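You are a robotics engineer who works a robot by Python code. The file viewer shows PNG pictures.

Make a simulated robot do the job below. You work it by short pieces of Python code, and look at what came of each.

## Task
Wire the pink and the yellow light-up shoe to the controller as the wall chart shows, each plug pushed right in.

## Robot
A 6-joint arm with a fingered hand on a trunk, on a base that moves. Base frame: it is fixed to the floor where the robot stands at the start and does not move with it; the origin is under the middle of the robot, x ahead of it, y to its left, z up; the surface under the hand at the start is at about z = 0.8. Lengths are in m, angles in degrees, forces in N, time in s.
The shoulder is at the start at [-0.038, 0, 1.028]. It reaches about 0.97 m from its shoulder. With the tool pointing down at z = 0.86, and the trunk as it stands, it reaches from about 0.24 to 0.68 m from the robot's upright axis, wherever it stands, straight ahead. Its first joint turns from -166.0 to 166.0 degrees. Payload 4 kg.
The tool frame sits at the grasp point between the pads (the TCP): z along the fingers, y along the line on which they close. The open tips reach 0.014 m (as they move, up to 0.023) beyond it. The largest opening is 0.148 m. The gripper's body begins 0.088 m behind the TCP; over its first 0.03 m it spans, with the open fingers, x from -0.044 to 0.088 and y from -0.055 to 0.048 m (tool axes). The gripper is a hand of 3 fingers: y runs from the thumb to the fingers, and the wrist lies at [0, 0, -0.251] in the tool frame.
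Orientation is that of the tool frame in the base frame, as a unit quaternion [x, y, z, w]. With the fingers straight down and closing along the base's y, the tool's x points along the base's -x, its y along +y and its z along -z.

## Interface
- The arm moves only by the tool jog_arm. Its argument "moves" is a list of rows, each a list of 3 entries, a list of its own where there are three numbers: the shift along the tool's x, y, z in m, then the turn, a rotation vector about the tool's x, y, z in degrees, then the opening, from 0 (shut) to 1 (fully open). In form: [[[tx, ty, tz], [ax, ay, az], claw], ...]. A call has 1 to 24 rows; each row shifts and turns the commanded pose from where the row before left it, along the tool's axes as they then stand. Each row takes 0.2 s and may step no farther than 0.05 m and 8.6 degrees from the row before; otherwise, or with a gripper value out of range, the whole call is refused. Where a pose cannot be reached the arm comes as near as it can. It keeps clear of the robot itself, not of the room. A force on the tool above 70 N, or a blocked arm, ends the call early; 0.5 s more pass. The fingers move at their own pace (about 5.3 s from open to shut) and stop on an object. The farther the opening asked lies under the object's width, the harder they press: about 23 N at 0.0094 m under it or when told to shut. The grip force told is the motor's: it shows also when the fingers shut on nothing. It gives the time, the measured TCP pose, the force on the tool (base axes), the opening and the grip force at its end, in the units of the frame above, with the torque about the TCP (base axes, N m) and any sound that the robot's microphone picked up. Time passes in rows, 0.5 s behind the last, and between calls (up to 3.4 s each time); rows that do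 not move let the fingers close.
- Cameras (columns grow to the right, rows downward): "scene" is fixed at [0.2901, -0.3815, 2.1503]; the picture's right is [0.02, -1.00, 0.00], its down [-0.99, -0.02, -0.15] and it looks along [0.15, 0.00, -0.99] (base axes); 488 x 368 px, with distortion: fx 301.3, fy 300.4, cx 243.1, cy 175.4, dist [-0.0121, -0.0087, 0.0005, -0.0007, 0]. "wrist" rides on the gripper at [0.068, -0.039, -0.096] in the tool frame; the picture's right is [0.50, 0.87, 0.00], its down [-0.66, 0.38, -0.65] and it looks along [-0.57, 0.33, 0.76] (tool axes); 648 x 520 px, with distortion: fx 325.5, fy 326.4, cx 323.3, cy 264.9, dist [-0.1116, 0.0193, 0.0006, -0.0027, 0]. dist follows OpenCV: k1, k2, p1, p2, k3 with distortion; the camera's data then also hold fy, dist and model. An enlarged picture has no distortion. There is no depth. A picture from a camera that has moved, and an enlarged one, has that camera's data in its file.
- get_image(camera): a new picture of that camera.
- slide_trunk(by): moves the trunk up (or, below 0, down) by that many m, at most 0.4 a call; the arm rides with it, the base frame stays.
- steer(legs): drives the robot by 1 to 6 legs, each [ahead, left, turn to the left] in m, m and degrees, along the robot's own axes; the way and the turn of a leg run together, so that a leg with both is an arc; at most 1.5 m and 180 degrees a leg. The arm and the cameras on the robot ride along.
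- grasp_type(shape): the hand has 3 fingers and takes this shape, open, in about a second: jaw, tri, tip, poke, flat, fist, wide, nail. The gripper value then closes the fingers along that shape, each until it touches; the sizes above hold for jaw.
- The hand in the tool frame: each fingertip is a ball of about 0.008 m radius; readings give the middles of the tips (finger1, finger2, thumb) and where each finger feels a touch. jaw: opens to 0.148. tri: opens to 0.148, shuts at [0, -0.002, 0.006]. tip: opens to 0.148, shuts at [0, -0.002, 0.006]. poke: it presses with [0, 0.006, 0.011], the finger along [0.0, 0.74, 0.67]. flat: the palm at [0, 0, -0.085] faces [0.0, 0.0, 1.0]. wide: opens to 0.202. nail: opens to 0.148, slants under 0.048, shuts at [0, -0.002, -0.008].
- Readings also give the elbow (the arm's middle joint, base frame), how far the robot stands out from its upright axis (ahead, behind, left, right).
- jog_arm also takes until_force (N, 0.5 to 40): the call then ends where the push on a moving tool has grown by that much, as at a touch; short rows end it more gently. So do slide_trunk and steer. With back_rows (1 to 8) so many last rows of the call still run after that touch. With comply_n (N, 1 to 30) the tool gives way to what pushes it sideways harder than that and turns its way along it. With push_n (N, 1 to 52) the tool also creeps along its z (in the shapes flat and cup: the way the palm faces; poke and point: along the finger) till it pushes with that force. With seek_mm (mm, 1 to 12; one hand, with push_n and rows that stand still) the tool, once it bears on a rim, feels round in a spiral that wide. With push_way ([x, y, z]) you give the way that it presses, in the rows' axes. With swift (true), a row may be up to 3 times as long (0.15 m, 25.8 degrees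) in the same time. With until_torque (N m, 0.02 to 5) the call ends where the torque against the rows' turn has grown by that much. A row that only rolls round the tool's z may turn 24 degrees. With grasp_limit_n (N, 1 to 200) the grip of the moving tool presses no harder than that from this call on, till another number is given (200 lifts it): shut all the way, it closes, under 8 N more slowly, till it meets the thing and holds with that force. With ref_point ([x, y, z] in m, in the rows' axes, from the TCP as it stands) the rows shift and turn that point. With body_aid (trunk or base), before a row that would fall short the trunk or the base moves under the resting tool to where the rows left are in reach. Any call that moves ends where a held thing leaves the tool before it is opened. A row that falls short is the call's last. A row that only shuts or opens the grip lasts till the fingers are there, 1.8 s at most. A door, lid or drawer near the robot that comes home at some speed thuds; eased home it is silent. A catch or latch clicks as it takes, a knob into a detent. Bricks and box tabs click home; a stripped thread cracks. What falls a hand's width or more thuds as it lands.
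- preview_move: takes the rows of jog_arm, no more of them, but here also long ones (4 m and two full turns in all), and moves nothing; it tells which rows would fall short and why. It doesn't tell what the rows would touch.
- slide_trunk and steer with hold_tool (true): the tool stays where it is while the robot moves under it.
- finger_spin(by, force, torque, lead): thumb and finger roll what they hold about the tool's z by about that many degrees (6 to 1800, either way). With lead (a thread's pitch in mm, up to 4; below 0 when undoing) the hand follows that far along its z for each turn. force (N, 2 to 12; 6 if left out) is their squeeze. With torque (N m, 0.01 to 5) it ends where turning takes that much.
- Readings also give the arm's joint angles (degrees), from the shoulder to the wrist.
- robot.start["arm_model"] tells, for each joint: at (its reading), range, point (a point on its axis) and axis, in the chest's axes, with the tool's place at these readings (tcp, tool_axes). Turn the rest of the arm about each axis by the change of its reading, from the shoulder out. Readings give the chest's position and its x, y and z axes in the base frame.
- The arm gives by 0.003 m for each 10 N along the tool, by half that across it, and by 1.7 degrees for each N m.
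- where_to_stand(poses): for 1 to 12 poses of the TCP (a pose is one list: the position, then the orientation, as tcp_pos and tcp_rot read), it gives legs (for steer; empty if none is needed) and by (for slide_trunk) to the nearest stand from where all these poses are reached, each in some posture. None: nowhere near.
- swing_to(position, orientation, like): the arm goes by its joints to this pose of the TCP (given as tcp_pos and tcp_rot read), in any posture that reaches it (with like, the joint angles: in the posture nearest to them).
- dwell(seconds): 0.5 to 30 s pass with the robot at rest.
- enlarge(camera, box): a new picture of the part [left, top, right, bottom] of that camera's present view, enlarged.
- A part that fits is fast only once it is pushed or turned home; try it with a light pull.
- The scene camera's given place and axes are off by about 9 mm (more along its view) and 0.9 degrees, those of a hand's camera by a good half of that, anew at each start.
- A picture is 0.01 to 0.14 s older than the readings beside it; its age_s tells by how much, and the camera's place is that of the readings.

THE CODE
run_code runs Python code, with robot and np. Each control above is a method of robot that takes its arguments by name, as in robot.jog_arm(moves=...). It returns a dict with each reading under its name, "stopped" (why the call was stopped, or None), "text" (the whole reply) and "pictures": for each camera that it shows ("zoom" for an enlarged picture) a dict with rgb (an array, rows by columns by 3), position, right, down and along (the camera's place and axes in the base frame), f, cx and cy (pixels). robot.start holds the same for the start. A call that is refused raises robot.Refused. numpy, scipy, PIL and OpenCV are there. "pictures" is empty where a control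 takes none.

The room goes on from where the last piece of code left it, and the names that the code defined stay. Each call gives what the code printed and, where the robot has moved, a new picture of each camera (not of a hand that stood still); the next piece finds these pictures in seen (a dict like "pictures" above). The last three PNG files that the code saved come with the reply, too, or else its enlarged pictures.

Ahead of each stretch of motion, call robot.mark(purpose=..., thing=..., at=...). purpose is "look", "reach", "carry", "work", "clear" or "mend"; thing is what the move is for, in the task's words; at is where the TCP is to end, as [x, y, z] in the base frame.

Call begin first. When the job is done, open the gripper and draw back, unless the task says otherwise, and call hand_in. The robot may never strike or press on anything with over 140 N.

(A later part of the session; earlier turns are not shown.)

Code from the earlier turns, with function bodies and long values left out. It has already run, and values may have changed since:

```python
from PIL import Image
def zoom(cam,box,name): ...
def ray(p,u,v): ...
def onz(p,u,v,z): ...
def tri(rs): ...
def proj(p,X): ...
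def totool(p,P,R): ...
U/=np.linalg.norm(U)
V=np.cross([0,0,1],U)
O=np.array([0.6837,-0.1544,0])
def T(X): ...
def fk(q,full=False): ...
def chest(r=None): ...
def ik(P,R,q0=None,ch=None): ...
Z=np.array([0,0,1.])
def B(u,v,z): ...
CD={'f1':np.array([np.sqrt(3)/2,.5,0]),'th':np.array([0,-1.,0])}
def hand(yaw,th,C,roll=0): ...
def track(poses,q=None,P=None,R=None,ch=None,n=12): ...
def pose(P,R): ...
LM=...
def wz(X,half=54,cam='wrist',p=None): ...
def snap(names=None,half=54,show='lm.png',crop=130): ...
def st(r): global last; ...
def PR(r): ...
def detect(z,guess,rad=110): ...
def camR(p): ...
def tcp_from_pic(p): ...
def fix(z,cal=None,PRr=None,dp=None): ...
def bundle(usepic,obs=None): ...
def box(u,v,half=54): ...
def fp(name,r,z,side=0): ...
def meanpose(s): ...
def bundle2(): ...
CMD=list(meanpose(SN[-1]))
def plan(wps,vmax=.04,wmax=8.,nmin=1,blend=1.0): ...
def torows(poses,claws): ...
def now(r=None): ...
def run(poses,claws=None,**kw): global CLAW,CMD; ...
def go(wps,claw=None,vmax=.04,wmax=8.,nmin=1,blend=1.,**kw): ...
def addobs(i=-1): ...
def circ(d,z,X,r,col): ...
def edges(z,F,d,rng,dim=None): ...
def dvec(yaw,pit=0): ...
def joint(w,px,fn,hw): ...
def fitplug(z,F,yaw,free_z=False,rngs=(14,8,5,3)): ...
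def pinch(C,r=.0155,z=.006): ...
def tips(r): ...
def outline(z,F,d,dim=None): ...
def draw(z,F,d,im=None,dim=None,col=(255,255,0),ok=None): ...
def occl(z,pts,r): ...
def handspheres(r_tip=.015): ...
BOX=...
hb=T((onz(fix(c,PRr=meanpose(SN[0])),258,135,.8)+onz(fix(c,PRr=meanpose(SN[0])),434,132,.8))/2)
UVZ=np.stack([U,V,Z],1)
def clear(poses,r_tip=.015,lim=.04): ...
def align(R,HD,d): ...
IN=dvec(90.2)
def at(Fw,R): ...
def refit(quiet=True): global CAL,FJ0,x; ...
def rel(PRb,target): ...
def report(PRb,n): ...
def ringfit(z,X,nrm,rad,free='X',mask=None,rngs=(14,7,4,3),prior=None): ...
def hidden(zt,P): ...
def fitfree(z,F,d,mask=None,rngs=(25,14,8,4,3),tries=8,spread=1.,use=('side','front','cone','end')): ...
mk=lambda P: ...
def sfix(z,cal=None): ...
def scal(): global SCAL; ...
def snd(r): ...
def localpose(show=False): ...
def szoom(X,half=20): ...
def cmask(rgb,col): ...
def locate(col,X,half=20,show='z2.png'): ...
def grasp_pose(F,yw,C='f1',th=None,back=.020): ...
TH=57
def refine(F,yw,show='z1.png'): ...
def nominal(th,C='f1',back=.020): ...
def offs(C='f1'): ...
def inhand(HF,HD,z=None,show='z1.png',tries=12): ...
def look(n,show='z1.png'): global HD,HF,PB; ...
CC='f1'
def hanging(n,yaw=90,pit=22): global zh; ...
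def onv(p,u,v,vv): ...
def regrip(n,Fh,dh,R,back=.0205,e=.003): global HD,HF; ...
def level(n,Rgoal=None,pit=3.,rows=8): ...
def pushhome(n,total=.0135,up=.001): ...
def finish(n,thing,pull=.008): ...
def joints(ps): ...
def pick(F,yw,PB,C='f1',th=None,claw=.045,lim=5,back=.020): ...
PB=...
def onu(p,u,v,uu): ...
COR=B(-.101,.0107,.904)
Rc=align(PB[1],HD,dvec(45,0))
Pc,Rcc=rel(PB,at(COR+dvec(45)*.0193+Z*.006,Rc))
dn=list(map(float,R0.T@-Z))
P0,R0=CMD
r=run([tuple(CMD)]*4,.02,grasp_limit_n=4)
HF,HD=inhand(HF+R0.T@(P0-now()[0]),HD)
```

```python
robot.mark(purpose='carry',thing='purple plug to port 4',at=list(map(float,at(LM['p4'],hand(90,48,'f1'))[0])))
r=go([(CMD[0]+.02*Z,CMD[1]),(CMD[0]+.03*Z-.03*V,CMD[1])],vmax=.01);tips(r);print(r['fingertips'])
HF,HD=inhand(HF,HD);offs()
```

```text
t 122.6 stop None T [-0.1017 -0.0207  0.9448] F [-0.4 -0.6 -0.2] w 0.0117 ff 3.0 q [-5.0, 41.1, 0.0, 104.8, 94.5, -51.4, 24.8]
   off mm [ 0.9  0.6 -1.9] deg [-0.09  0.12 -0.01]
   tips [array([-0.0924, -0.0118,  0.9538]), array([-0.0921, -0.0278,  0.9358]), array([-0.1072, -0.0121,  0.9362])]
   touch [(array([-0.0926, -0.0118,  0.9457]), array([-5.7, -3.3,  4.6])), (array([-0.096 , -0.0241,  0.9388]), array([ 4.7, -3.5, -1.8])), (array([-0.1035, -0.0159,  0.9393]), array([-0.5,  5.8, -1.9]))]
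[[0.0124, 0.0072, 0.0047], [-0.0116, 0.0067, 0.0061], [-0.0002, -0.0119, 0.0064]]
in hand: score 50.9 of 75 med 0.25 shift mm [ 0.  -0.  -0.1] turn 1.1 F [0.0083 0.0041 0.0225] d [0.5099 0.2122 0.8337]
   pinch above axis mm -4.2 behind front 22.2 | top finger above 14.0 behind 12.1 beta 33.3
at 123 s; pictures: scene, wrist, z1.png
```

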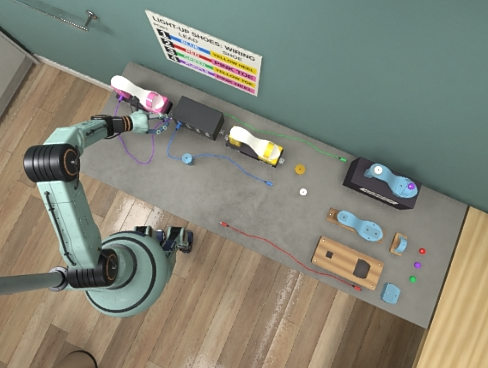

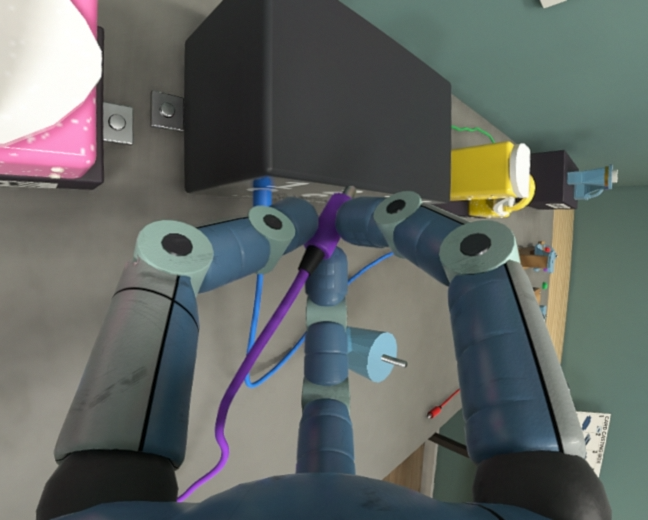

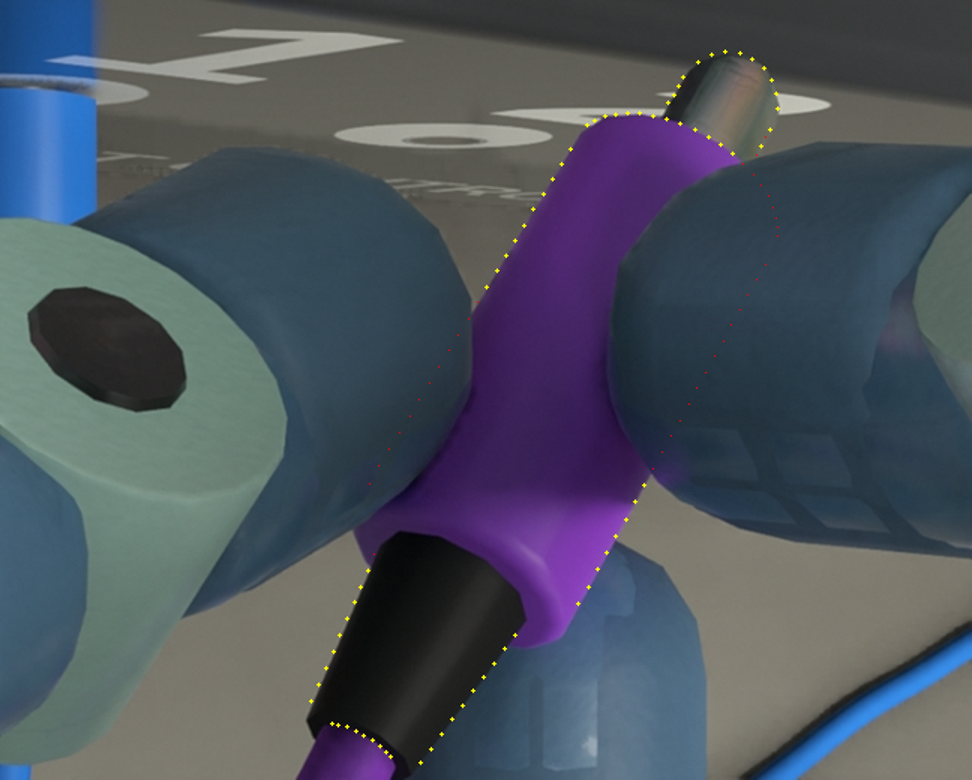

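```python
Ri=align(hand(90,56,'f1',42),HD,IN)
ps=plan([at(B(-.04,-.045,.945),align(hand(70,56,'f1',10),HD,dvec(70))),at(B(.075,-.02,.915),Ri),at(LM['p4']-IN*.017,Ri)],vmax=.025,wmax=7);cl=clear(ps)
clear([at(LM['p4']-IN*s,Ri) for s in(0,.005,.01)],.0133)
if joints(ps) and min(cl['heel'][0],cl['screw'][0])>.009:
    r=run(ps);tips(r);HF,HD=inhand(HF,HD);offs();snap();addobs();PB=refit();report(PB,'p4')
    Image.fromarray(szoom(B(.03,-.08,.86),40)['rgb']).save('z2.png')
```

```text
clear {'ctrl': (0.0192, 14, 0), 'heel': (0.0078, 14, 38), 'screw': (0.0104, 7, 15), 'table': (0.0241, 14, 15)} 15
clear {'ctrl': (0.0031, 0, 0), 'heel': (0.0077, 0, 38), 'screw': (0.0178, 2, 40), 'table': (0.0245, 0, 15)} 3
joints min [ -5.  32. 107. -47. -64.  27.] max [ 46.  54. 136.  92. -46. 116.] end [ 45.  54. 118. -46. -64. 114.] step 18.0 err 0.0
at 123 s; pictures: none, as the robot has not moved
```

```python
CYL=dict(heel=(hb[0],hb[1],.0225,.878),screw=(hb[0],hb[1],.003,.902));BOX.pop('heel');BOX.pop('screw')
def clear(poses,r_tip=.015,lim=.04):
    S=handspheres(r_tip);out={}
    for i,(P,R) in enumerate(poses):
        X=(P+S[:,:3]@R.T-O)@UVZ;D={n:np.linalg.norm(np.maximum(0,np.maximum(np.array(lo)-X,X-np.array(hi))),axis=1) for n,(lo,hi) in BOX.items()}
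        for n,(u_,v_,r_,h_) in CYL.items():D[n]=np.hypot(np.maximum(0,np.hypot(X[:,0]-u_,X[:,1]-v_)-r_),np.maximum(0,X[:,2]-h_))
        for n,dd in D.items():
            dd=dd-S[:,3]
            if n not in out or dd.min()<out[n][0]:out[n]=(round(float(dd.min()),4),i,int(dd.argmin()))
    print('clear',{k:v for k,v in out.items() if v[0]<lim},len(poses));return out
print('heel top now',T(onz(fix(seen['wrist'],PRr=now()),404,363,.901)))
ps=plan([at(B(-.04,-.04,.95),align(hand(70,56,'f1',5),HD,dvec(70))),at(B(.07,-.018,.935),align(hand(90,56,'f1',30),HD,IN)),at(LM['p4']-IN*.017,Ri)],vmax=.022,wmax=5);cl=clear(ps)
clear([at(LM['p4']-IN*s,Ri) for s in(0,.005,.01)],.0133)
if joints(ps) and min(cl['heel'][0],cl['screw'][0])>.011:
    r=run(ps);tips(r);HF,HD=inhand(HF,HD);offs();snap();addobs();PB=refit();report(PB,'p4')
    Image.fromarray(szoom(B(.03,-.08,.86),40)['rgb']).save('z2.png')
```

```text
heel top now [ 0.0319 -0.1195  0.901 ]
clear {'ctrl': (0.0192, 17, 0), 'table': (0.0241, 17, 15), 'heel': (0.0081, 17, 38), 'screw': (0.0148, 17, 26)} 18
clear {'ctrl': (0.0031, 0, 0), 'table': (0.0245, 0, 15), 'heel': (0.0073, 2, 38), 'screw': (0.0183, 2, 40)} 3
joints min [ -5.  31. 106. -46. -64.  26.] max [ 45.  54. 135.  93. -46. 114.] end [ 45.  54. 118. -46. -64. 114.] step 14.0 err 0.0
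at 123 s; pictures: none, as the robot has not moved
```

```python
for ro in(30,42,55,68):
    Ri=align(hand(90,56,'f1',ro),HD,dvec(94,-2));print(ro,end=' ');clear([at(LM['p4']-IN*s,Ri) for s in(0,.008,.016)],.0133)
Ri=align(hand(90,56,'f1',48),HD,dvec(94,-2))
ps=plan([at(B(-.04,-.04,.95),align(hand(70,56,'f1',5),HD,dvec(70))),at(B(.07,-.018,.935),align(hand(92,56,'f1',33),HD,dvec(92))),at(LM['p4']-IN*.016,Ri)],vmax=.022,wmax=5);cl=clear(ps)
if joints(ps) and min(cl['heel'][0],cl['screw'][0])>.011:
    r=run(ps);tips(r);HF,HD=inhand(HF,HD);offs();snap();addobs();PB=refit();report(PB,'p4')
    Image.fromarray(szoom(B(.03,-.08,.86),40)['rgb']).save('z2.png')
```

```text
30 clear {'ctrl': (0.0021, 0, 3), 'table': (0.0322, 2, 12), 'heel': (0.0113, 2, 25), 'screw': (0.0134, 2, 26)} 3
42 clear {'ctrl': (0.0018, 0, 3), 'table': (0.0272, 2, 15), 'heel': (0.0164, 1, 38), 'screw': (0.0215, 2, 26)} 3
55 clear {'ctrl': (0.0017, 0, 3), 'yheel': (0.0395, 0, 6), 'table': (0.0204, 0, 15), 'heel': (0.0217, 1, 38), 'screw': (0.0315, 2, 26)} 3
68 clear {'ctrl': (0.0017, 0, 3), 'yheel': (0.0343, 0, 6), 'table': (0.015, 0, 15), 'heel': (0.0266, 1, 38), 'screw': (0.0397, 2, 25)} 3
clear {'ctrl': (0.0167, 17, 3), 'table': (0.0235, 17, 15), 'heel': (0.0191, 17, 38), 'screw': (0.0258, 16, 26)} 18
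joints min [ -5.  31. 107. -57. -63.  26.] max [ 48.  55. 135.  93. -46. 124.] end [ 48.  55. 114. -57. -63. 124.] step 14.0 err 0.0
t 126.7 stop None T [ 0.0716 -0.0284  0.859 ] F [ 0.2 -0.3 -0.6] w 0.0114 ff 4.8 q [47.8, 55.5, 0.0, 114.1, -56.2, -63.5, 123.7]
   off mm [-1.  -0.4 -1.2] deg [ 0.01 -0.3  -0.02]
   tips [array([ 0.0759, -0.0167,  0.864 ]), array([ 0.0724, -0.0289,  0.8454]), array([ 0.0562, -0.0277,  0.8609])]
   touch [(array([ 0.0707, -0.0172,  0.859 ]), array([-5.3, -2.9,  4.1])), (array([ 0.0701, -0.0295,  0.8501]), array([ 3.1, -4. , -1.6])), (array([ 0.0626, -0.027 ,  0.8594]), array([ 0.3,  6.4, -1.5]))]
in hand: score 51.1 of 72 med 0.39 shift mm [ 0.  -0.4  0.3] turn 4.4 F [0.007  0.0043 0.0234] d [0.4436 0.2384 0.8639]
   pinch above axis mm -3.9 behind front 23.0 | top finger above 13.3 behind 13.5 beta 30.2
30 p2 [  3.8 -10. ] [3.1 7.6]
30 p3 [  4.8 -10.9] [3.6 6.9]
30 p4 [  5.4 -11.1] [4.2 6.7]
30 yH [ 7.9 -8.1] [3.7 9.3]
cal [-1.938   0.86   -2.6799] [-0.2965 -0.3006 -0.0265] sd [0.3666 0.2456 0.5789] [0.0535 0.0467 0.0589]
pin tip - socket mm [-2.2 -7.4 -4.3] yaw 94.1 pitch -6.5
at 127 s; pictures: scene, wrist, z1.png, lm.png, z2.png
```

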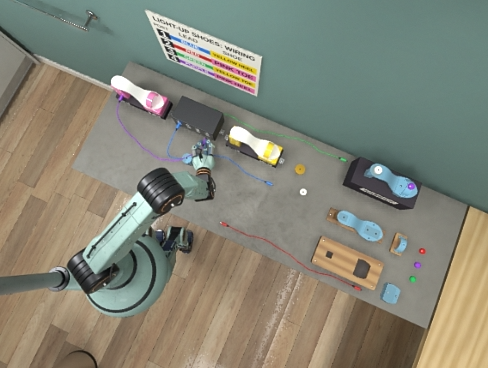

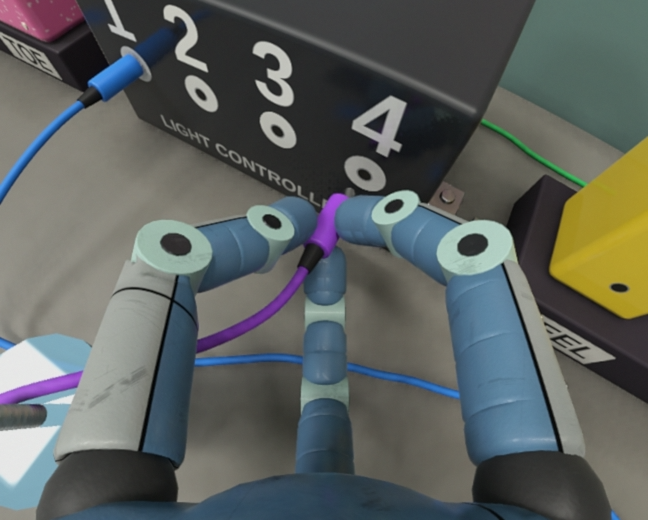

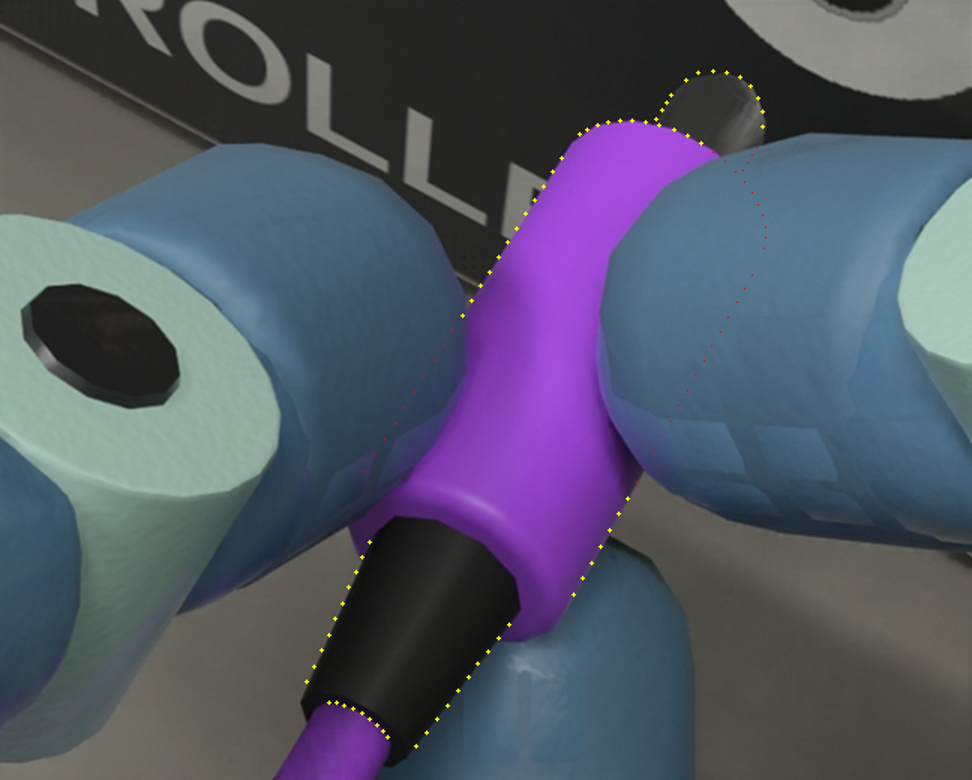

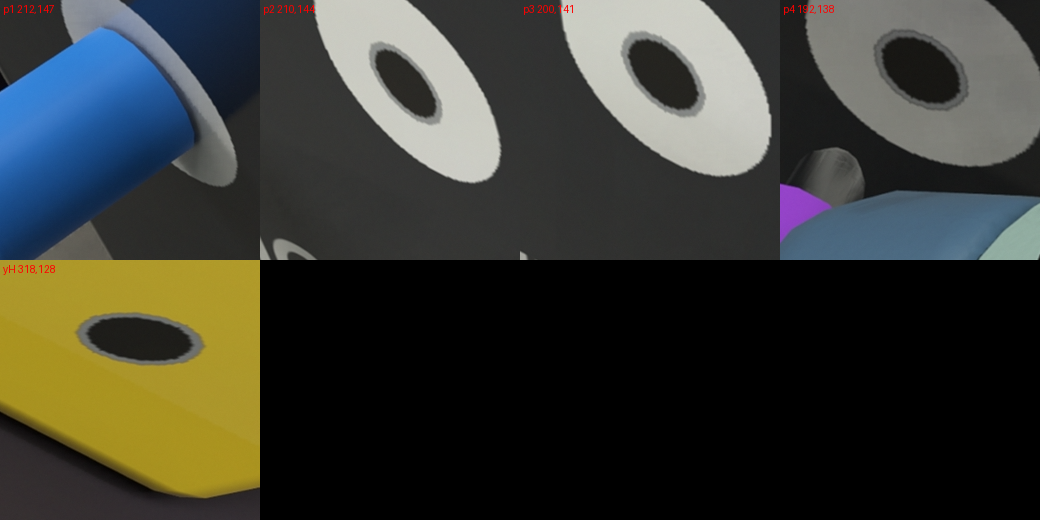

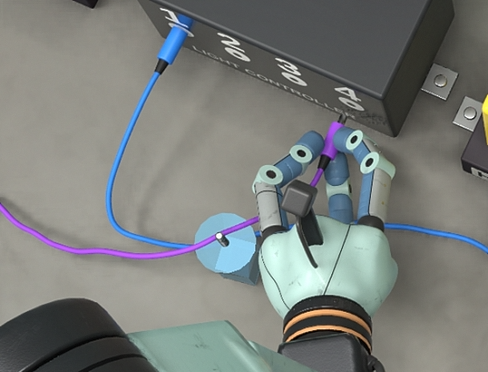

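```python
Rm=align(hand(55,58,'f1',55),HD,dvec(55,3))
ps=plan([at(B(.085,-.014,.905),align(hand(85,58,'f1',50),HD,dvec(85))),at(B(.158,-.012,.895),Rm),at(B(.16,-.012,.853),Rm)],vmax=.018,wmax=5);cl=clear(ps)
if joints(ps) and min(v[0] for v in cl.values())>.009:
    robot.mark(purpose='mend',thing='purple lead lying on the loose heel piece',at=list(map(float,ps[-1][0])))
    r=run(ps);tips(r)
    Image.fromarray(szoom(B(-.08,-.08,.83),65)['rgb']).resize((976,744)).save('z2.png')
```

```text
clear {'ctrl': (0.0178, 0, 3), 'ybase': (0.0367, 14, 9), 'table': (0.0074, 14, 15), 'heel': (0.0199, 0, 38), 'screw': (0.0262, 0, 26)} 15
joints min [ 40.  51. 115. -56. -83. 118.] max [ 48.  62. 126.  -7. -64. 124.] end [ 40.  62. 122.  -7. -83. 121.] step 6.0 err 0.0
at 127 s; pictures: none, as the robot has not moved
```

```python
ps=plan([at(B(.085,-.014,.905),align(hand(85,58,'f1',50),HD,dvec(85))),at(B(.158,-.012,.895),Rm),at(B(.16,-.012,.862),Rm)],vmax=.018,wmax=5);cl=clear(ps)
if joints(ps) and min(v[0] for v in cl.values())>.009:
    robot.mark(purpose='mend',thing='purple lead lying on the loose heel piece',at=list(map(float,ps[-1][0])))
    r=run(ps);tips(r)
    Image.fromarray(szoom(B(-.08,-.08,.83),65)['rgb']).resize((976,744)).save('z2.png')
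```

```text
clear {'ctrl': (0.0178, 0, 3), 'ybase': (0.0378, 13, 9), 'table': (0.0164, 13, 15), 'heel': (0.0199, 0, 38), 'screw': (0.0262, 0, 26)} 14
joints min [ 40.  51. 115. -56. -83. 118.] max [ 48.  60. 126.  -7. -64. 124.] end [ 40.  60. 122.  -7. -83. 121.] step 6.0 err 0.0
t 130.2 stop None T [ 0.148  -0.0346  0.862 ] F [-0.9  0.3  0.5] w 0.0115 ff 3.3 q [40.0, 60.8, 0.0, 122.2, -7.2, -83.5, 120.5]
   off mm [-0.9 -0.4 -1.7] deg [ 0.2  -0.26  0.07]
   tips [array([ 0.1593, -0.0297,  0.8686]), array([ 0.15  , -0.0323,  0.8461]), array([ 0.1371, -0.0251,  0.8666])]
   touch [(array([ 0.1553, -0.0259,  0.8639]), array([-5.6, -2.3,  4.1])), (array([ 0.1475, -0.0323,  0.8545]), array([ 6. , -5.9, -2.5])), (array([ 0.1424, -0.0278,  0.8633]), array([-0.5,  6.7, -0.8]))]
at 130 s; pictures: scene, wrist, z2.png
```

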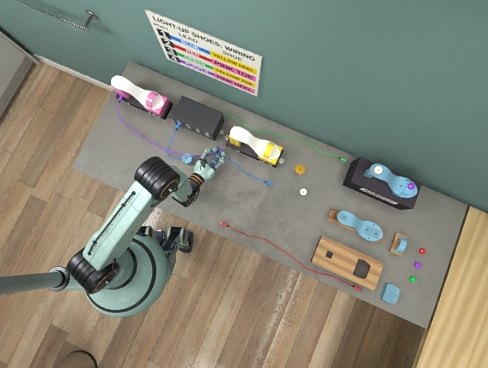

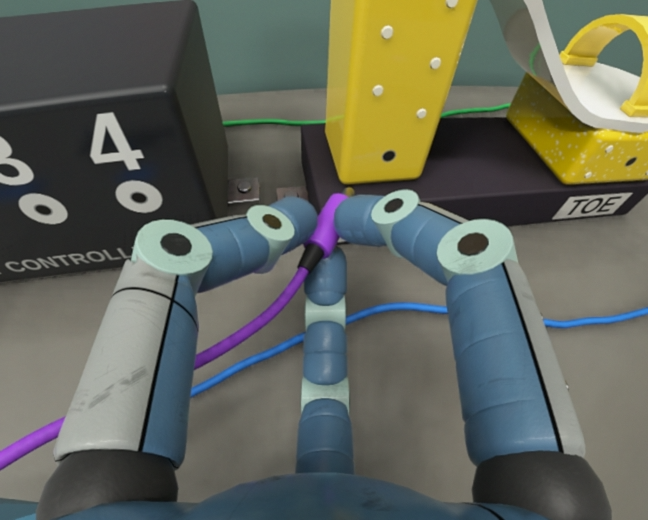

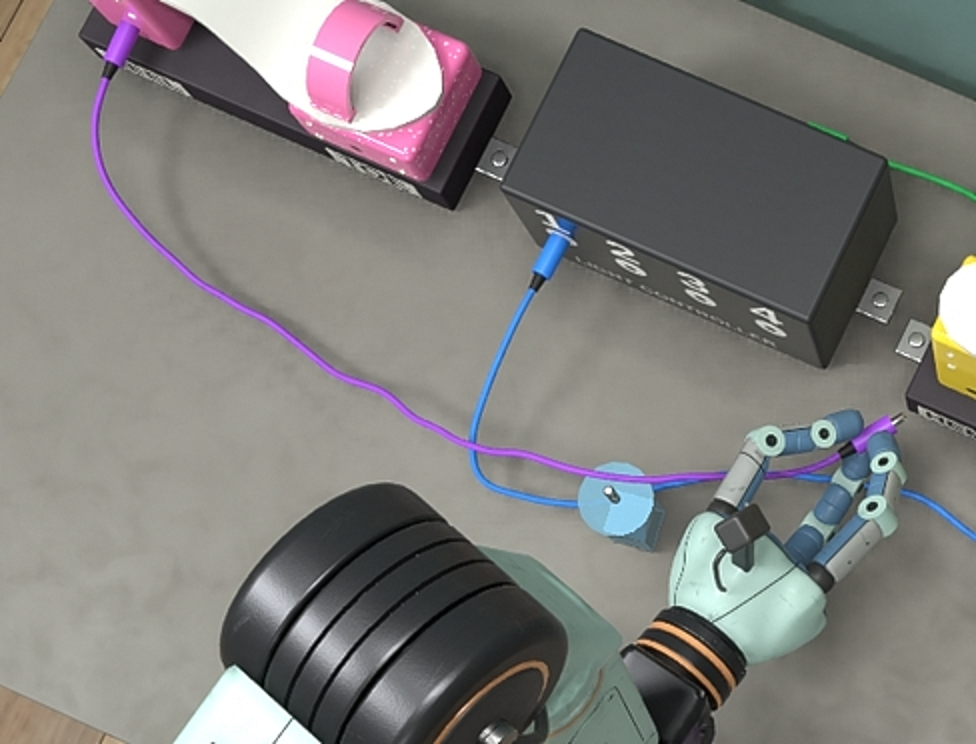

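```python
snap(['yH','yT','p3','p4'],show=None);addobs()
Rm=align(hand(30,58,'f1',45),HD,dvec(30,3))
ps=plan([at(B(.18,-.009,.885),align(hand(40,58,'f1',48),HD,dvec(40,3))),at(B(.196,-.007,.88),Rm),at(B(.196,-.007,.856),Rm)],vmax=.012,wmax=5);cl=clear(ps)
if joints(ps) and min(v[0] for v in cl.values())>.008:
    robot.mark(purpose='mend',thing='purple lead lying on the loose heel piece',at=list(map(float,ps[-1][0])))
    r=run(ps);tips(r)
    Image.fromarray(szoom(B(-.08,-.08,.83),65)['rgb']).resize((976,744)).save('z2.png')
```

```text
31 yH [1.2 6.9] [4.9 7. ]
31 yT [1.  6.7] [2.9 9.4]
31 p3 [0.8 7. ] [4.  8.8]
31 p4 [0.3 7.7] [4.6 7.7]
clear {'ctrl': (0.0253, 10, 24), 'ybase': (0.0223, 10, 18), 'yheel': (0.0194, 10, 21), 'table': (0.0155, 10, 15), 'heel': (-0.0067, 10, 91), 'screw': (0.0042, 10, 93)} 11
joints min [ 27.  54. 115.  -6. -83. 110.] max [ 40.  60. 123.  34. -69. 121.] end [ 27.  58. 115.  34. -69. 110.] step 7.0 err 0.0
at 130 s; pictures: 586_zoom.png, 587_zoom.png, 588_zoom.png
```

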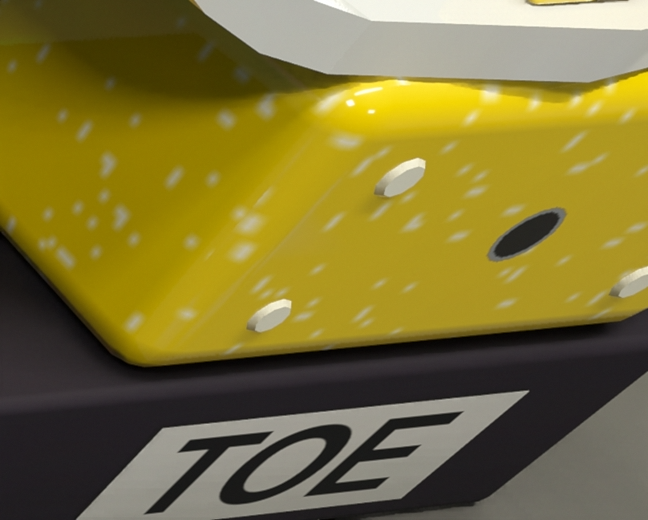

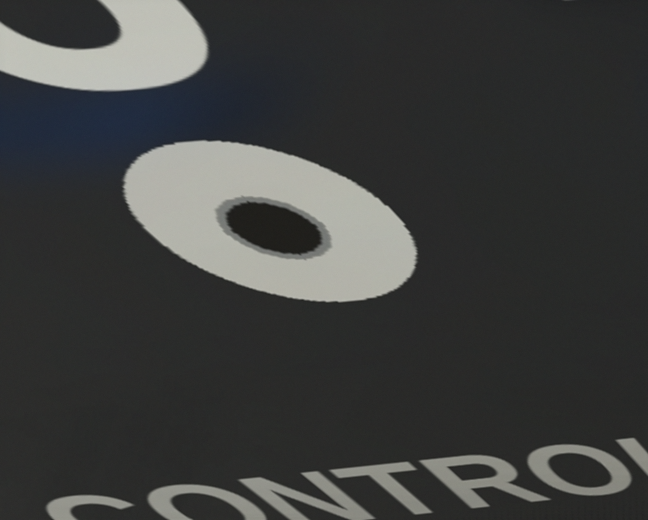

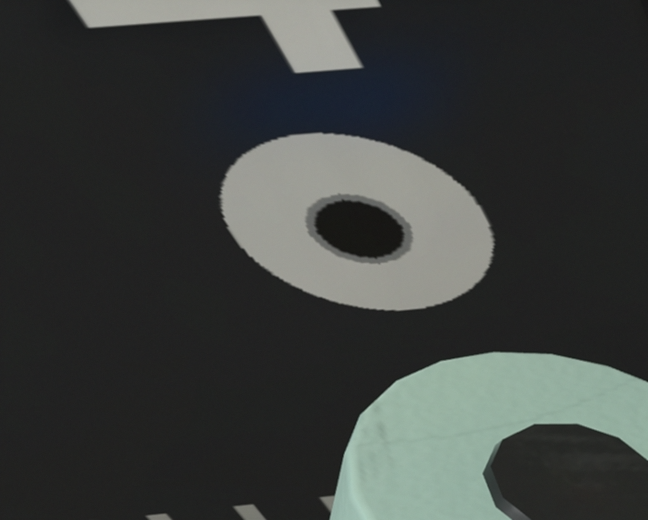

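```python
Rm=align(hand(44,58,'f1',52),HD,dvec(44,3))
ps=plan([at(B(.175,-.009,.882),align(hand(50,58,'f1',53),HD,dvec(50,3))),at(B(.202,-.004,.878),Rm),at(B(.202,-.004,.858),Rm)],vmax=.012,wmax=5);cl=clear(ps)
if joints(ps) and min(v[0] for v in cl.values())>.008:
    robot.mark(purpose='mend',thing='purple lead lying on the loose heel piece',at=list(map(float,ps[-1][0])))
    r=run(ps);tips(r)
    Image.fromarray(szoom(B(-.08,-.08,.83),65)['rgb']).resize((976,744)).save('z2.png')
```

```text
clear {'ctrl': (0.0395, 0, 21), 'ybase': (0.0274, 8, 9), 'yheel': (0.0238, 8, 18), 'table': (0.0138, 8, 15), 'heel': (0.0287, 0, 56)} 9
joints min [ 38.  57. 119.  -7. -83. 119.] max [ 40.  60. 123.   7. -77. 121.] end [ 38.  60. 119.   7. -77. 119.] step 3.0 err 0.0
t 132.5 stop None T [ 0.1868 -0.0228  0.8609] F [-0.5 -0.1 -1.2] w 0.0115 ff 3.2 q [37.8, 60.3, 0.0, 118.7, 6.4, -77.4, 119.0]
   off mm [-0.   0.7  0.6] deg [ 0.07 -0.25  0.24]
   tips [array([ 0.1998, -0.0205,  0.8657]), array([ 0.1896, -0.0215,  0.8446]), array([ 0.1791, -0.0125,  0.8642])]
   touch [(array([ 0.1949, -0.0166,  0.862 ]), array([-5.3, -4.1,  2.7])), (array([ 0.1865, -0.0203,  0.8519]), array([ 5., -6., -2.])), (array([ 0.182 , -0.0155,  0.8603]), array([-2.2,  5.2, -0.6]))]
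at 132 s; pictures: scene, wrist, z2.png
```

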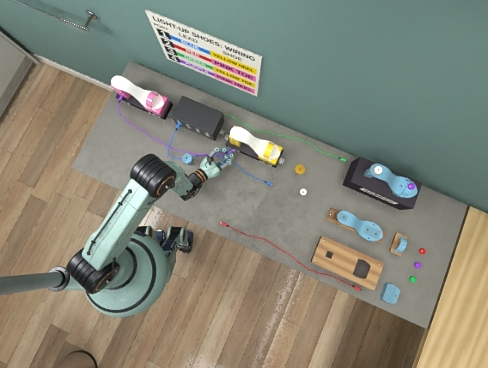

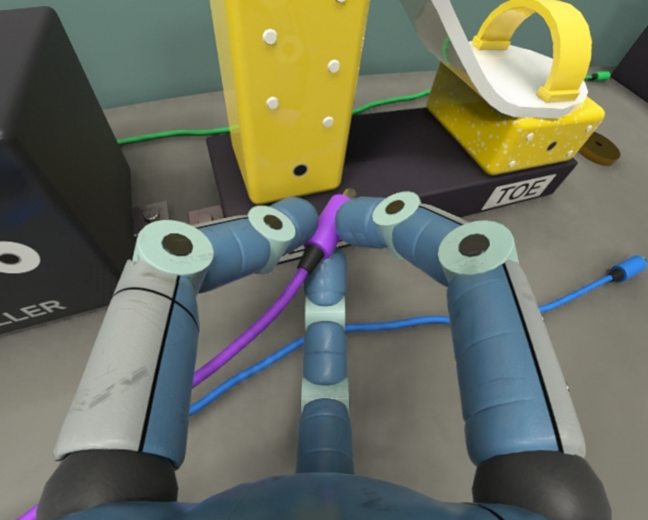

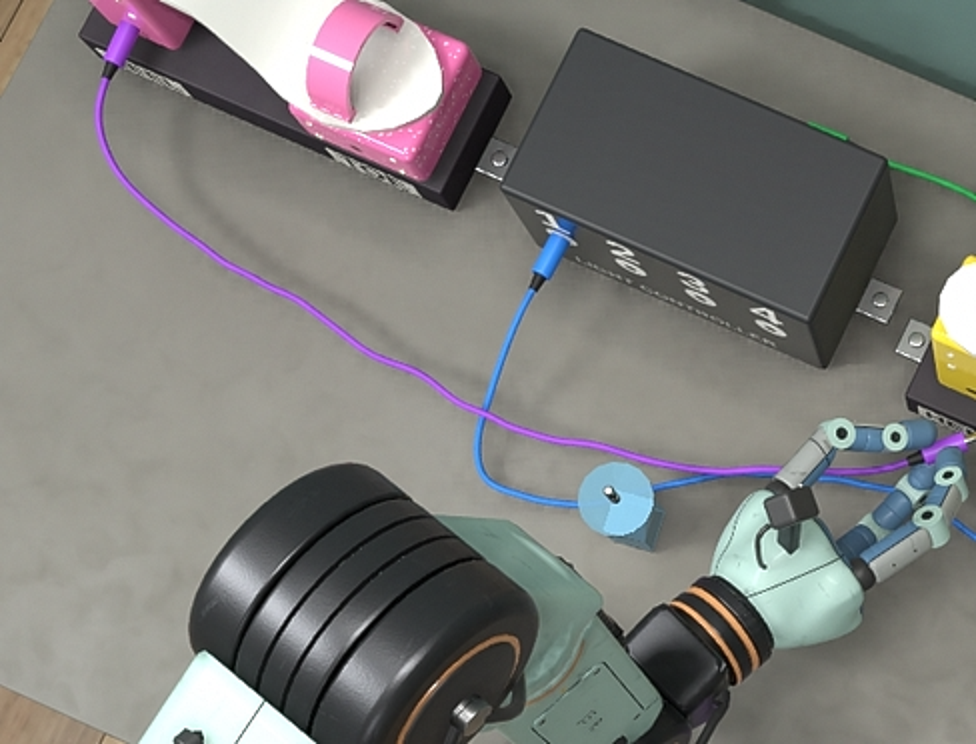

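```python
snap(['yH','yT','p4'],show=None);addobs();HF,HD=inhand(HF,HD,show=None)
Ri=align(hand(90,57,'f1',50),HD,dvec(94,-1))
ps=plan([at(B(.14,-.014,.856),align(hand(78,57,'f1',50),HD,dvec(80,0))),at(LM['p4']-IN*.018+U*.002,Ri)],vmax=.014,wmax=5);cl=clear(ps)
if joints(ps) and min(v[0] for v in cl.values())>.008:
    robot.mark(purpose='carry',thing='purple plug to port 4',at=list(map(float,at(LM['p4'],Ri)[0])))
    r=run(ps);tips(r);HF,HD=inhand(HF,HD);offs();snap(show=None);addobs();PB=refit(False);report(PB,'p4')
    Image.fromarray(szoom(B(-.08,-.08,.83),65)['rgb']).resize((976,744)).save('z2.png')
```

```text
32 yH [-1.5 -0.7] [4.9 6.7]
32 yT [2.5 1.4] [2.8 8.5]
32 p4 [-8.8 -0.4] [3.8 9.2]
in hand: score 48.3 of 72 med 0.25 shift mm [-0.1  0.4 -0.2] turn 0.6 F [0.007  0.0049 0.0232] d [0.4445 0.2483 0.8606]
clear {'ctrl': (0.02, 14, 0), 'ybase': (0.0278, 0, 9), 'yheel': (0.0243, 0, 18), 'table': (0.0139, 0, 15), 'heel': (0.0148, 14, 25), 'screw': (0.0255, 14, 25)} 15
joints min [ 38.  59. 113. -56. -78. 117.] max [ 52.  60. 120.   5. -71. 121.] end [ 49.  59. 113. -56. -71. 121.] step 7.0 err 0.0
t 135.7 stop None T [ 0.0744 -0.0298  0.8598] F [-0.1 -0.4 -1.1] w 0.0113 ff 3.3 q [49.2, 58.9, 0.0, 112.9, -56.4, -70.7, 121.4]
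   off mm [-0.7  0.8  0.3] deg [-0.19 -0.01  0.17]
   tips [array([ 0.0793, -0.0186,  0.8644]), array([ 0.0752, -0.0279,  0.8432]), array([ 0.0607, -0.0288,  0.8624])]
   touch [(array([ 0.0734, -0.0182,  0.86  ]), array([-4.8, -3.3,  4.5])), (array([ 0.0713, -0.0295,  0.8503]), array([ 4.4, -6.7, -2.1])), (array([ 0.0659, -0.0284,  0.8597]), array([-1. ,  5.7, -1. ]))]
in hand: score 52.3 of 71 med 0.21 shift mm [-0.1  0.1  0.4] turn 1.3 F [0.0067 0.0046 0.0238] d [0.435  0.2304 0.8704]
   pinch above axis mm -3.7 behind front 22.6 | top finger above 13.1 behind 14.3 beta 29.5
33 p2 [3.1 5.1] [3.2 7.4]
33 p3 [2.5 5.5] [3.9 6.8]
33 p4 [2.2 6.1] [4.5 6.6]
33 yH [0.6 5.4] [4.1 9.2]
33 pT [8.5 6.5] [ 1.7 10.1]
px rms 0.19 finger [ 7.  1.  4. -4. -8. -0. -8.  1.  1.  1. -2.  2. -1. -1. -1.  0. -1. -1.  4.  0.  3.  1.  6.  8. -4. -7.  5. -6.] 
cal [-1.9597  0.918  -2.3887] [-0.3046 -0.3216 -0.0281] sd [0.3225 0.2103 0.4631] [0.0447 0.039  0.0543]
p1 [-0.0702  0.0108  0.8549] [0.3 0.2 0.4]
p2 [-0.0242  0.011   0.855 ] [0.3 0.2 0.3]
p3 [0.0217 0.0112 0.8549] [0.3 0.2 0.4]
p4 [0.0677 0.0114 0.8549] [0.4 0.2 0.4]
yH [0.1926 0.0259 0.8549] [0.4 0.3 0.4]
yT [0.3525 0.0123 0.8552] [0.5 0.5 0.6]
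pT [-0.2074  0.0104  0.8548] [0.4 0.3 0.4]
pH [-0.3672  0.0232  0.8552] [0.5 0.5 0.5]
[ 0.0784 -0.0159  0.0085  0.0662 -0.048   0.0095  0.04   -0.0089  0.0087  0.052  -0.0419  0.0097]

pin tip - socket mm [-0.4 -7.3  0.2] yaw 95.5 pitch -1.4
at 136 s; pictures: scene, wrist, z1.png, z2.png
```

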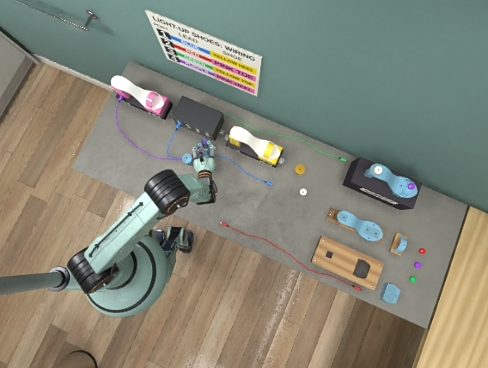

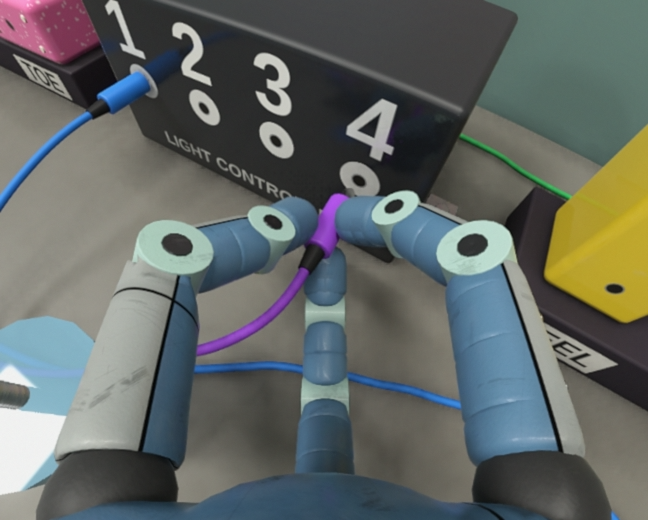

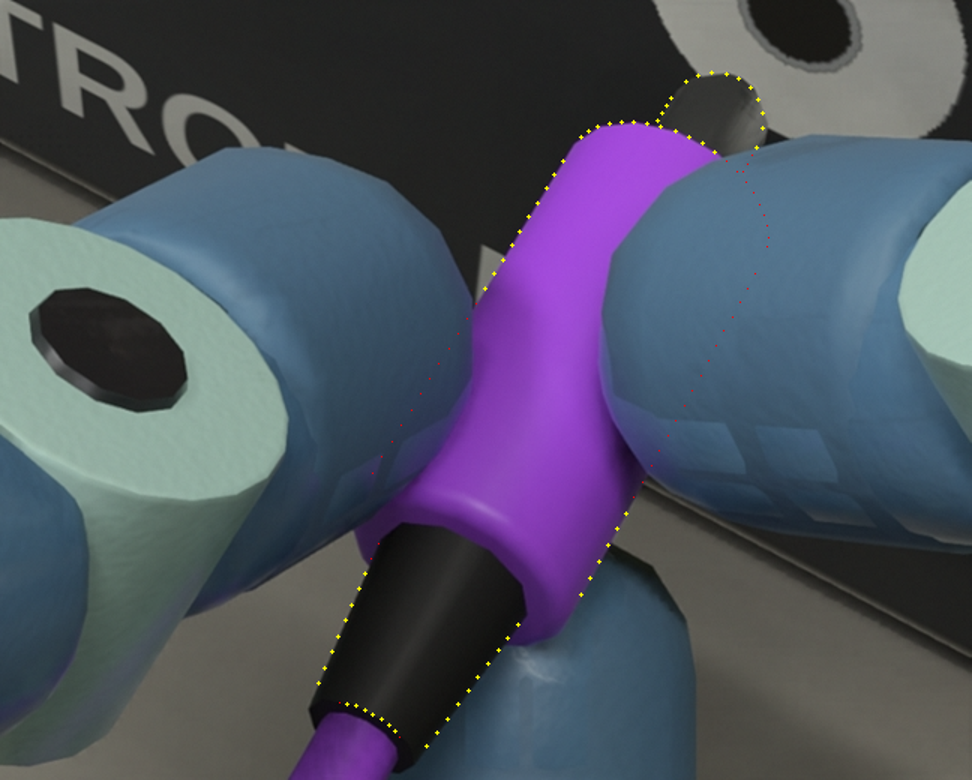

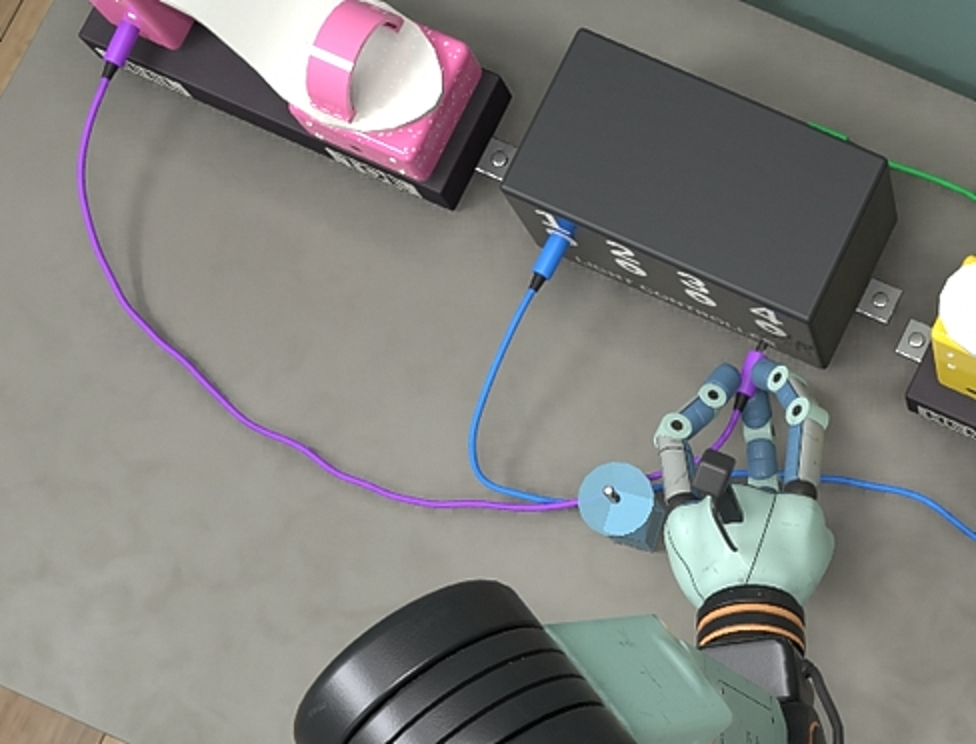

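```python
def upv():
    up=CMD[1]@CD[CC];up=up-(up@IN)*IN;return up/np.linalg.norm(up)
def pushhome(n,total=.0135,up=.0005):
    P0,R0=CMD;k=int(round(total/.0015))
    r=run([(P0,R0)]+[(P0+(IN*total+upv()*up)*(i+1)/k,R0) for i in range(k)],0.0,grasp_limit_n=12,until_force=20);snd(r);look(n);tips(r);return r
def mouth(n,d=None,depth=.0025):
    Ri=align(PB[1],HD,IN if d is None else d);dd=Ri@HD;P0_,R0_=rel(PB,at(LM[n]+IN*depth-dd*.0097,Ri));s0=(P0_+R0_@HF-CMD[0]-CMD[1]@HF)@IN
    ps=plan([(P0_-IN*min(.006,s0*.7),R0_)],vmax=.004,wmax=3)
    r=run(ps+[(P0_-IN*s,R0_) for s in(.004,.002,.0008,0)],until_force=4);look(n)
    e=(PB[0]+PB[1]@(HF+HD*.0097)-LM[n])@UVZ;return abs(e[0])<.002 and abs(e[2])<.002
robot.mark(purpose='work',thing='push the purple plug into port 4',at=list(map(float,at(LM['p4'],CMD[1])[0])))
if mouth('p4',dvec(92.5,0)):r=pushhome('p4')
```

```text
t 137.4 stop None T [ 0.0725 -0.0216  0.8585] F [-0.3 -1.1  0.3] w 0.0112 ff 3.1 q [47.6, 59.8, 0.0, 113.0, -51.3, -72.1, 119.6]
   off mm [-0.2 -0.5 -0.3] deg [-0.12 -0.23  0.32]
in hand: score 50.9 of 71 med 0.26 shift mm [-0.1 -0.2  0.1] turn 1.5 F [0.0063 0.004  0.0242] d [0.4196 0.2125 0.8825]
   pinch above axis mm -3.6 behind front 22.5 | top finger above 13.5 behind 14.6 beta 28.0
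pin tip - socket mm [-0.4  1.7 -1.3] yaw 94.0 pitch -0.5
t 139.9 stop None T [ 0.0736 -0.0101  0.858 ] F [-0.  -8.6  2.3] w 0.0113 ff 11.5 q [47.1, 60.0, 0.0, 111.0, -51.3, -70.9, 121.0]
   off mm [ 0.7 -3.2 -0. ] deg [-0.08 -0.2   0.27]
   >> heard: snap
in hand: score 43.7 of 66 med 0.21 shift mm [-0.6 -1.2 -1.7] turn 1.6 F [0.0052 0.0028 0.0227] d [0.3944 0.2099 0.8947]
   pinch above axis mm -3.7 behind front 21.3 | top finger above 12.4 behind 15.2 beta 26.5
pin tip - socket mm [-0.7  9.9 -1.2] yaw 94.8 pitch -1.9
   tips [array([ 0.0787, -0.0024,  0.8636]), array([ 0.0735, -0.0104,  0.8443]), array([ 0.0612, -0.0093,  0.8614])]
   touch [(array([0.0744, 0.0011, 0.8588]), array([-3.6, -1. ,  6.4])), (array([ 0.0721, -0.0105,  0.8496]), array([ 4.2, -3.3, -1.2])), (array([ 0.065 , -0.0085,  0.8586]), array([-1.2,  4.7,  0.1]))]
at 140 s; pictures: scene, wrist, z1.png
```

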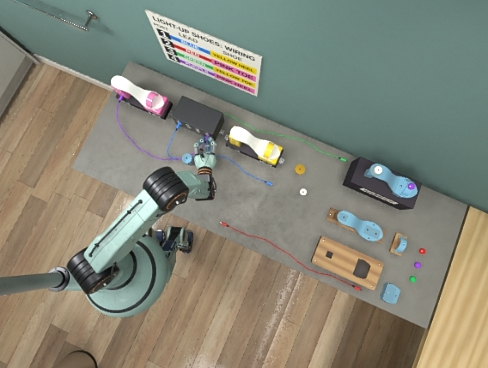

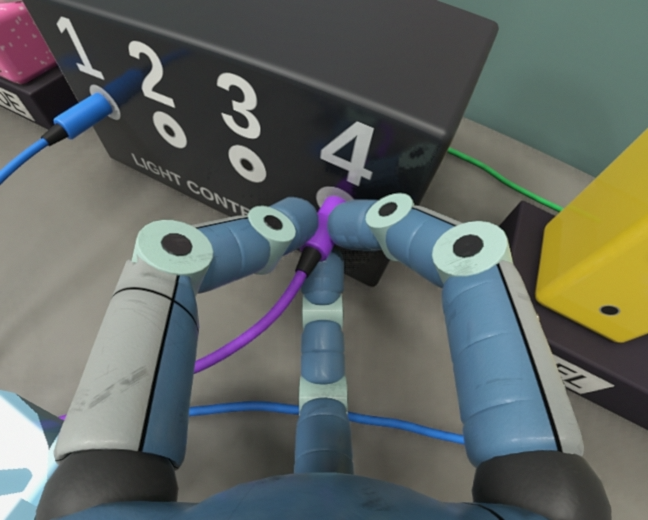

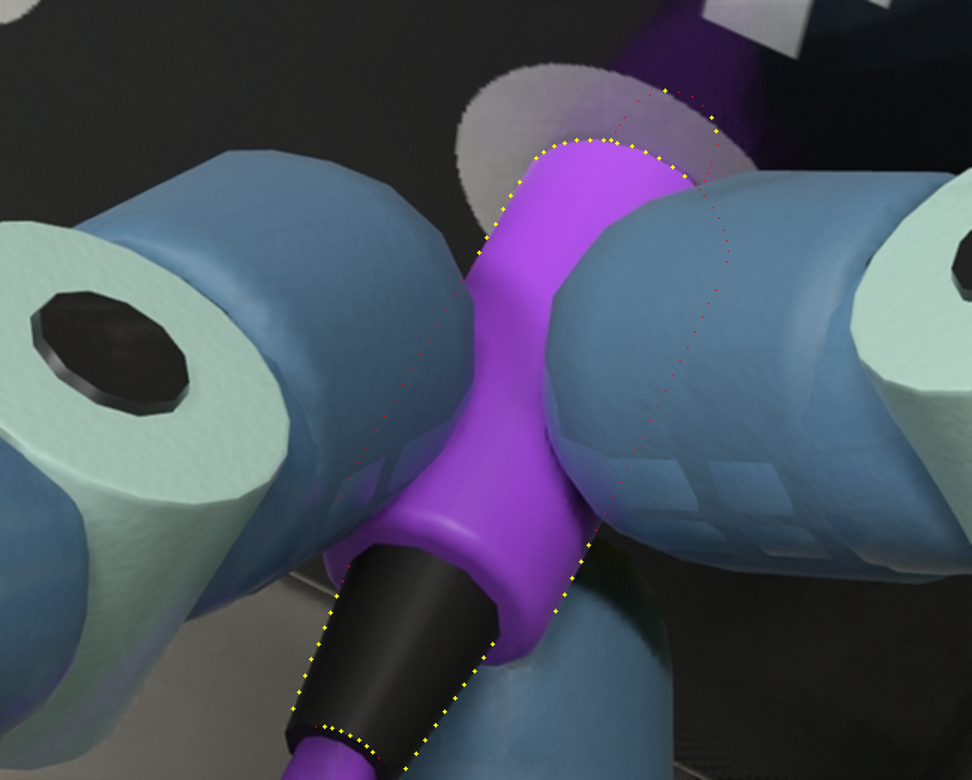

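```python
def finish(n,thing,pull=.008):
    r=run([(CMD[0]-IN*s*pull+upv()*.0005*s,CMD[1]) for s in(.4,.8,1,1)],grasp_limit_n=6);snd(r);tips(r)
    robot.mark(purpose='clear',thing=thing,at=list(map(float,CMD[0]-IN*.012+upv()*.02)))
    run([(CMD[0],CMD[1]),(CMD[0]-IN*.001,CMD[1])],.125)
    r=go([(CMD[0]-IN*.008+upv()*.022,CMD[1])],vmax=.012);Image.fromarray(box(310,215,60)['rgb']).save('z3.png')
finish('p4','purple plug in port 4',.0065)
F,yw=locate('red',B(.295,-.313,.806));Pg,R=grasp_pose(F,yw)
ps=plan([(CMD[0]+.03*U+.07*Z-.02*V,hand(95,52,'f1',35)),(B(.27,-.26,.93),hand(165,TH,'f1')),(Pg+.06*Z,R),(Pg+.012*Z,R)],vmax=.04);cl=clear(ps,.02)
if joints(ps) and min(cl['heel'][0],cl['screw'][0])>.018:
    robot.mark(purpose='reach',thing='left plug of the red lead',at=list(map(float,Pg)))
    r=run(ps,.155);F,yw,PB=refine(F,yw)
```

```text
t 141.1 stop None T [ 0.0725 -0.0132  0.8584] F [-0.3  3.   0. ] w 0.01 ff 3.9 q [47.2, 59.9, 0.0, 111.7, -51.1, -71.3, 120.5]
   off mm [-1.   1.4 -0.4] deg [-0.06 -0.24  0.22]
   tips [array([ 0.0781, -0.0016,  0.8639]), array([ 0.0728, -0.0116,  0.8433]), array([ 0.0599, -0.0112,  0.8614])]
   touch [(array([ 0.0729, -0.0026,  0.86  ]), array([-5.1, -3.4,  2.5])), (array([ 0.0711, -0.0114,  0.8499]), array([ 5.4, -4. , -1.3])), (array([ 0.0641, -0.0109,  0.8591]), array([-0.8,  4.6, -0.6]))]
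t 142.4 stop None T [ 0.0732 -0.0144  0.858 ] F [ 0.4  0.8 -0.6] w 0.0175 ff 0.0 q [47.3, 59.9, 0.0, 111.9, -51.2, -71.4, 120.3]
   off mm [-0.9  0.8 -0.9] deg [-0.08 -0.28  0.29]
t 143.7 stop None T [ 0.0889 -0.0217  0.8726] F [ 0.3 -0.6 -0.7] w 0.0173 ff 0.0 q [49.9, 57.9, 0.0, 113.2, -54.1, -71.3, 121.2]
   off mm [-0.9  0.7 -0.6] deg [-0.1  -0.27  0.32]
plug [  0.2817  -0.3148   0.806  178.6247] 0.27 65
clear {'ctrl': (0.0124, 0, 0), 'table': (0.0087, 18, 12), 'heel': (0.0374, 0, 24)} 19
joints min [  51.   45.   74. -151.  -90.   73.] max [ 83.  71. 115. -55. -61. 121.] end [  83.   71.   74. -151.  -89.   73.] step 8.0 err 0.0
t 148.0 stop None T [ 0.3032 -0.3155  0.8292] F [-0.1  0.9  0.1] w 0.0214 ff 0.0 q [83.1, 71.3, 0.0, 73.9, -150.4, -89.3, 72.7]
   off mm [ 0.1 -0.1 -0.1] deg [ 0.21 -0.09 -0.1 ]
refined [  0.2822  -0.313    0.8051 178.7707] score 46.8 of 51
at 148 s; pictures: scene, wrist, z3.png, z2.png, z1.png
```

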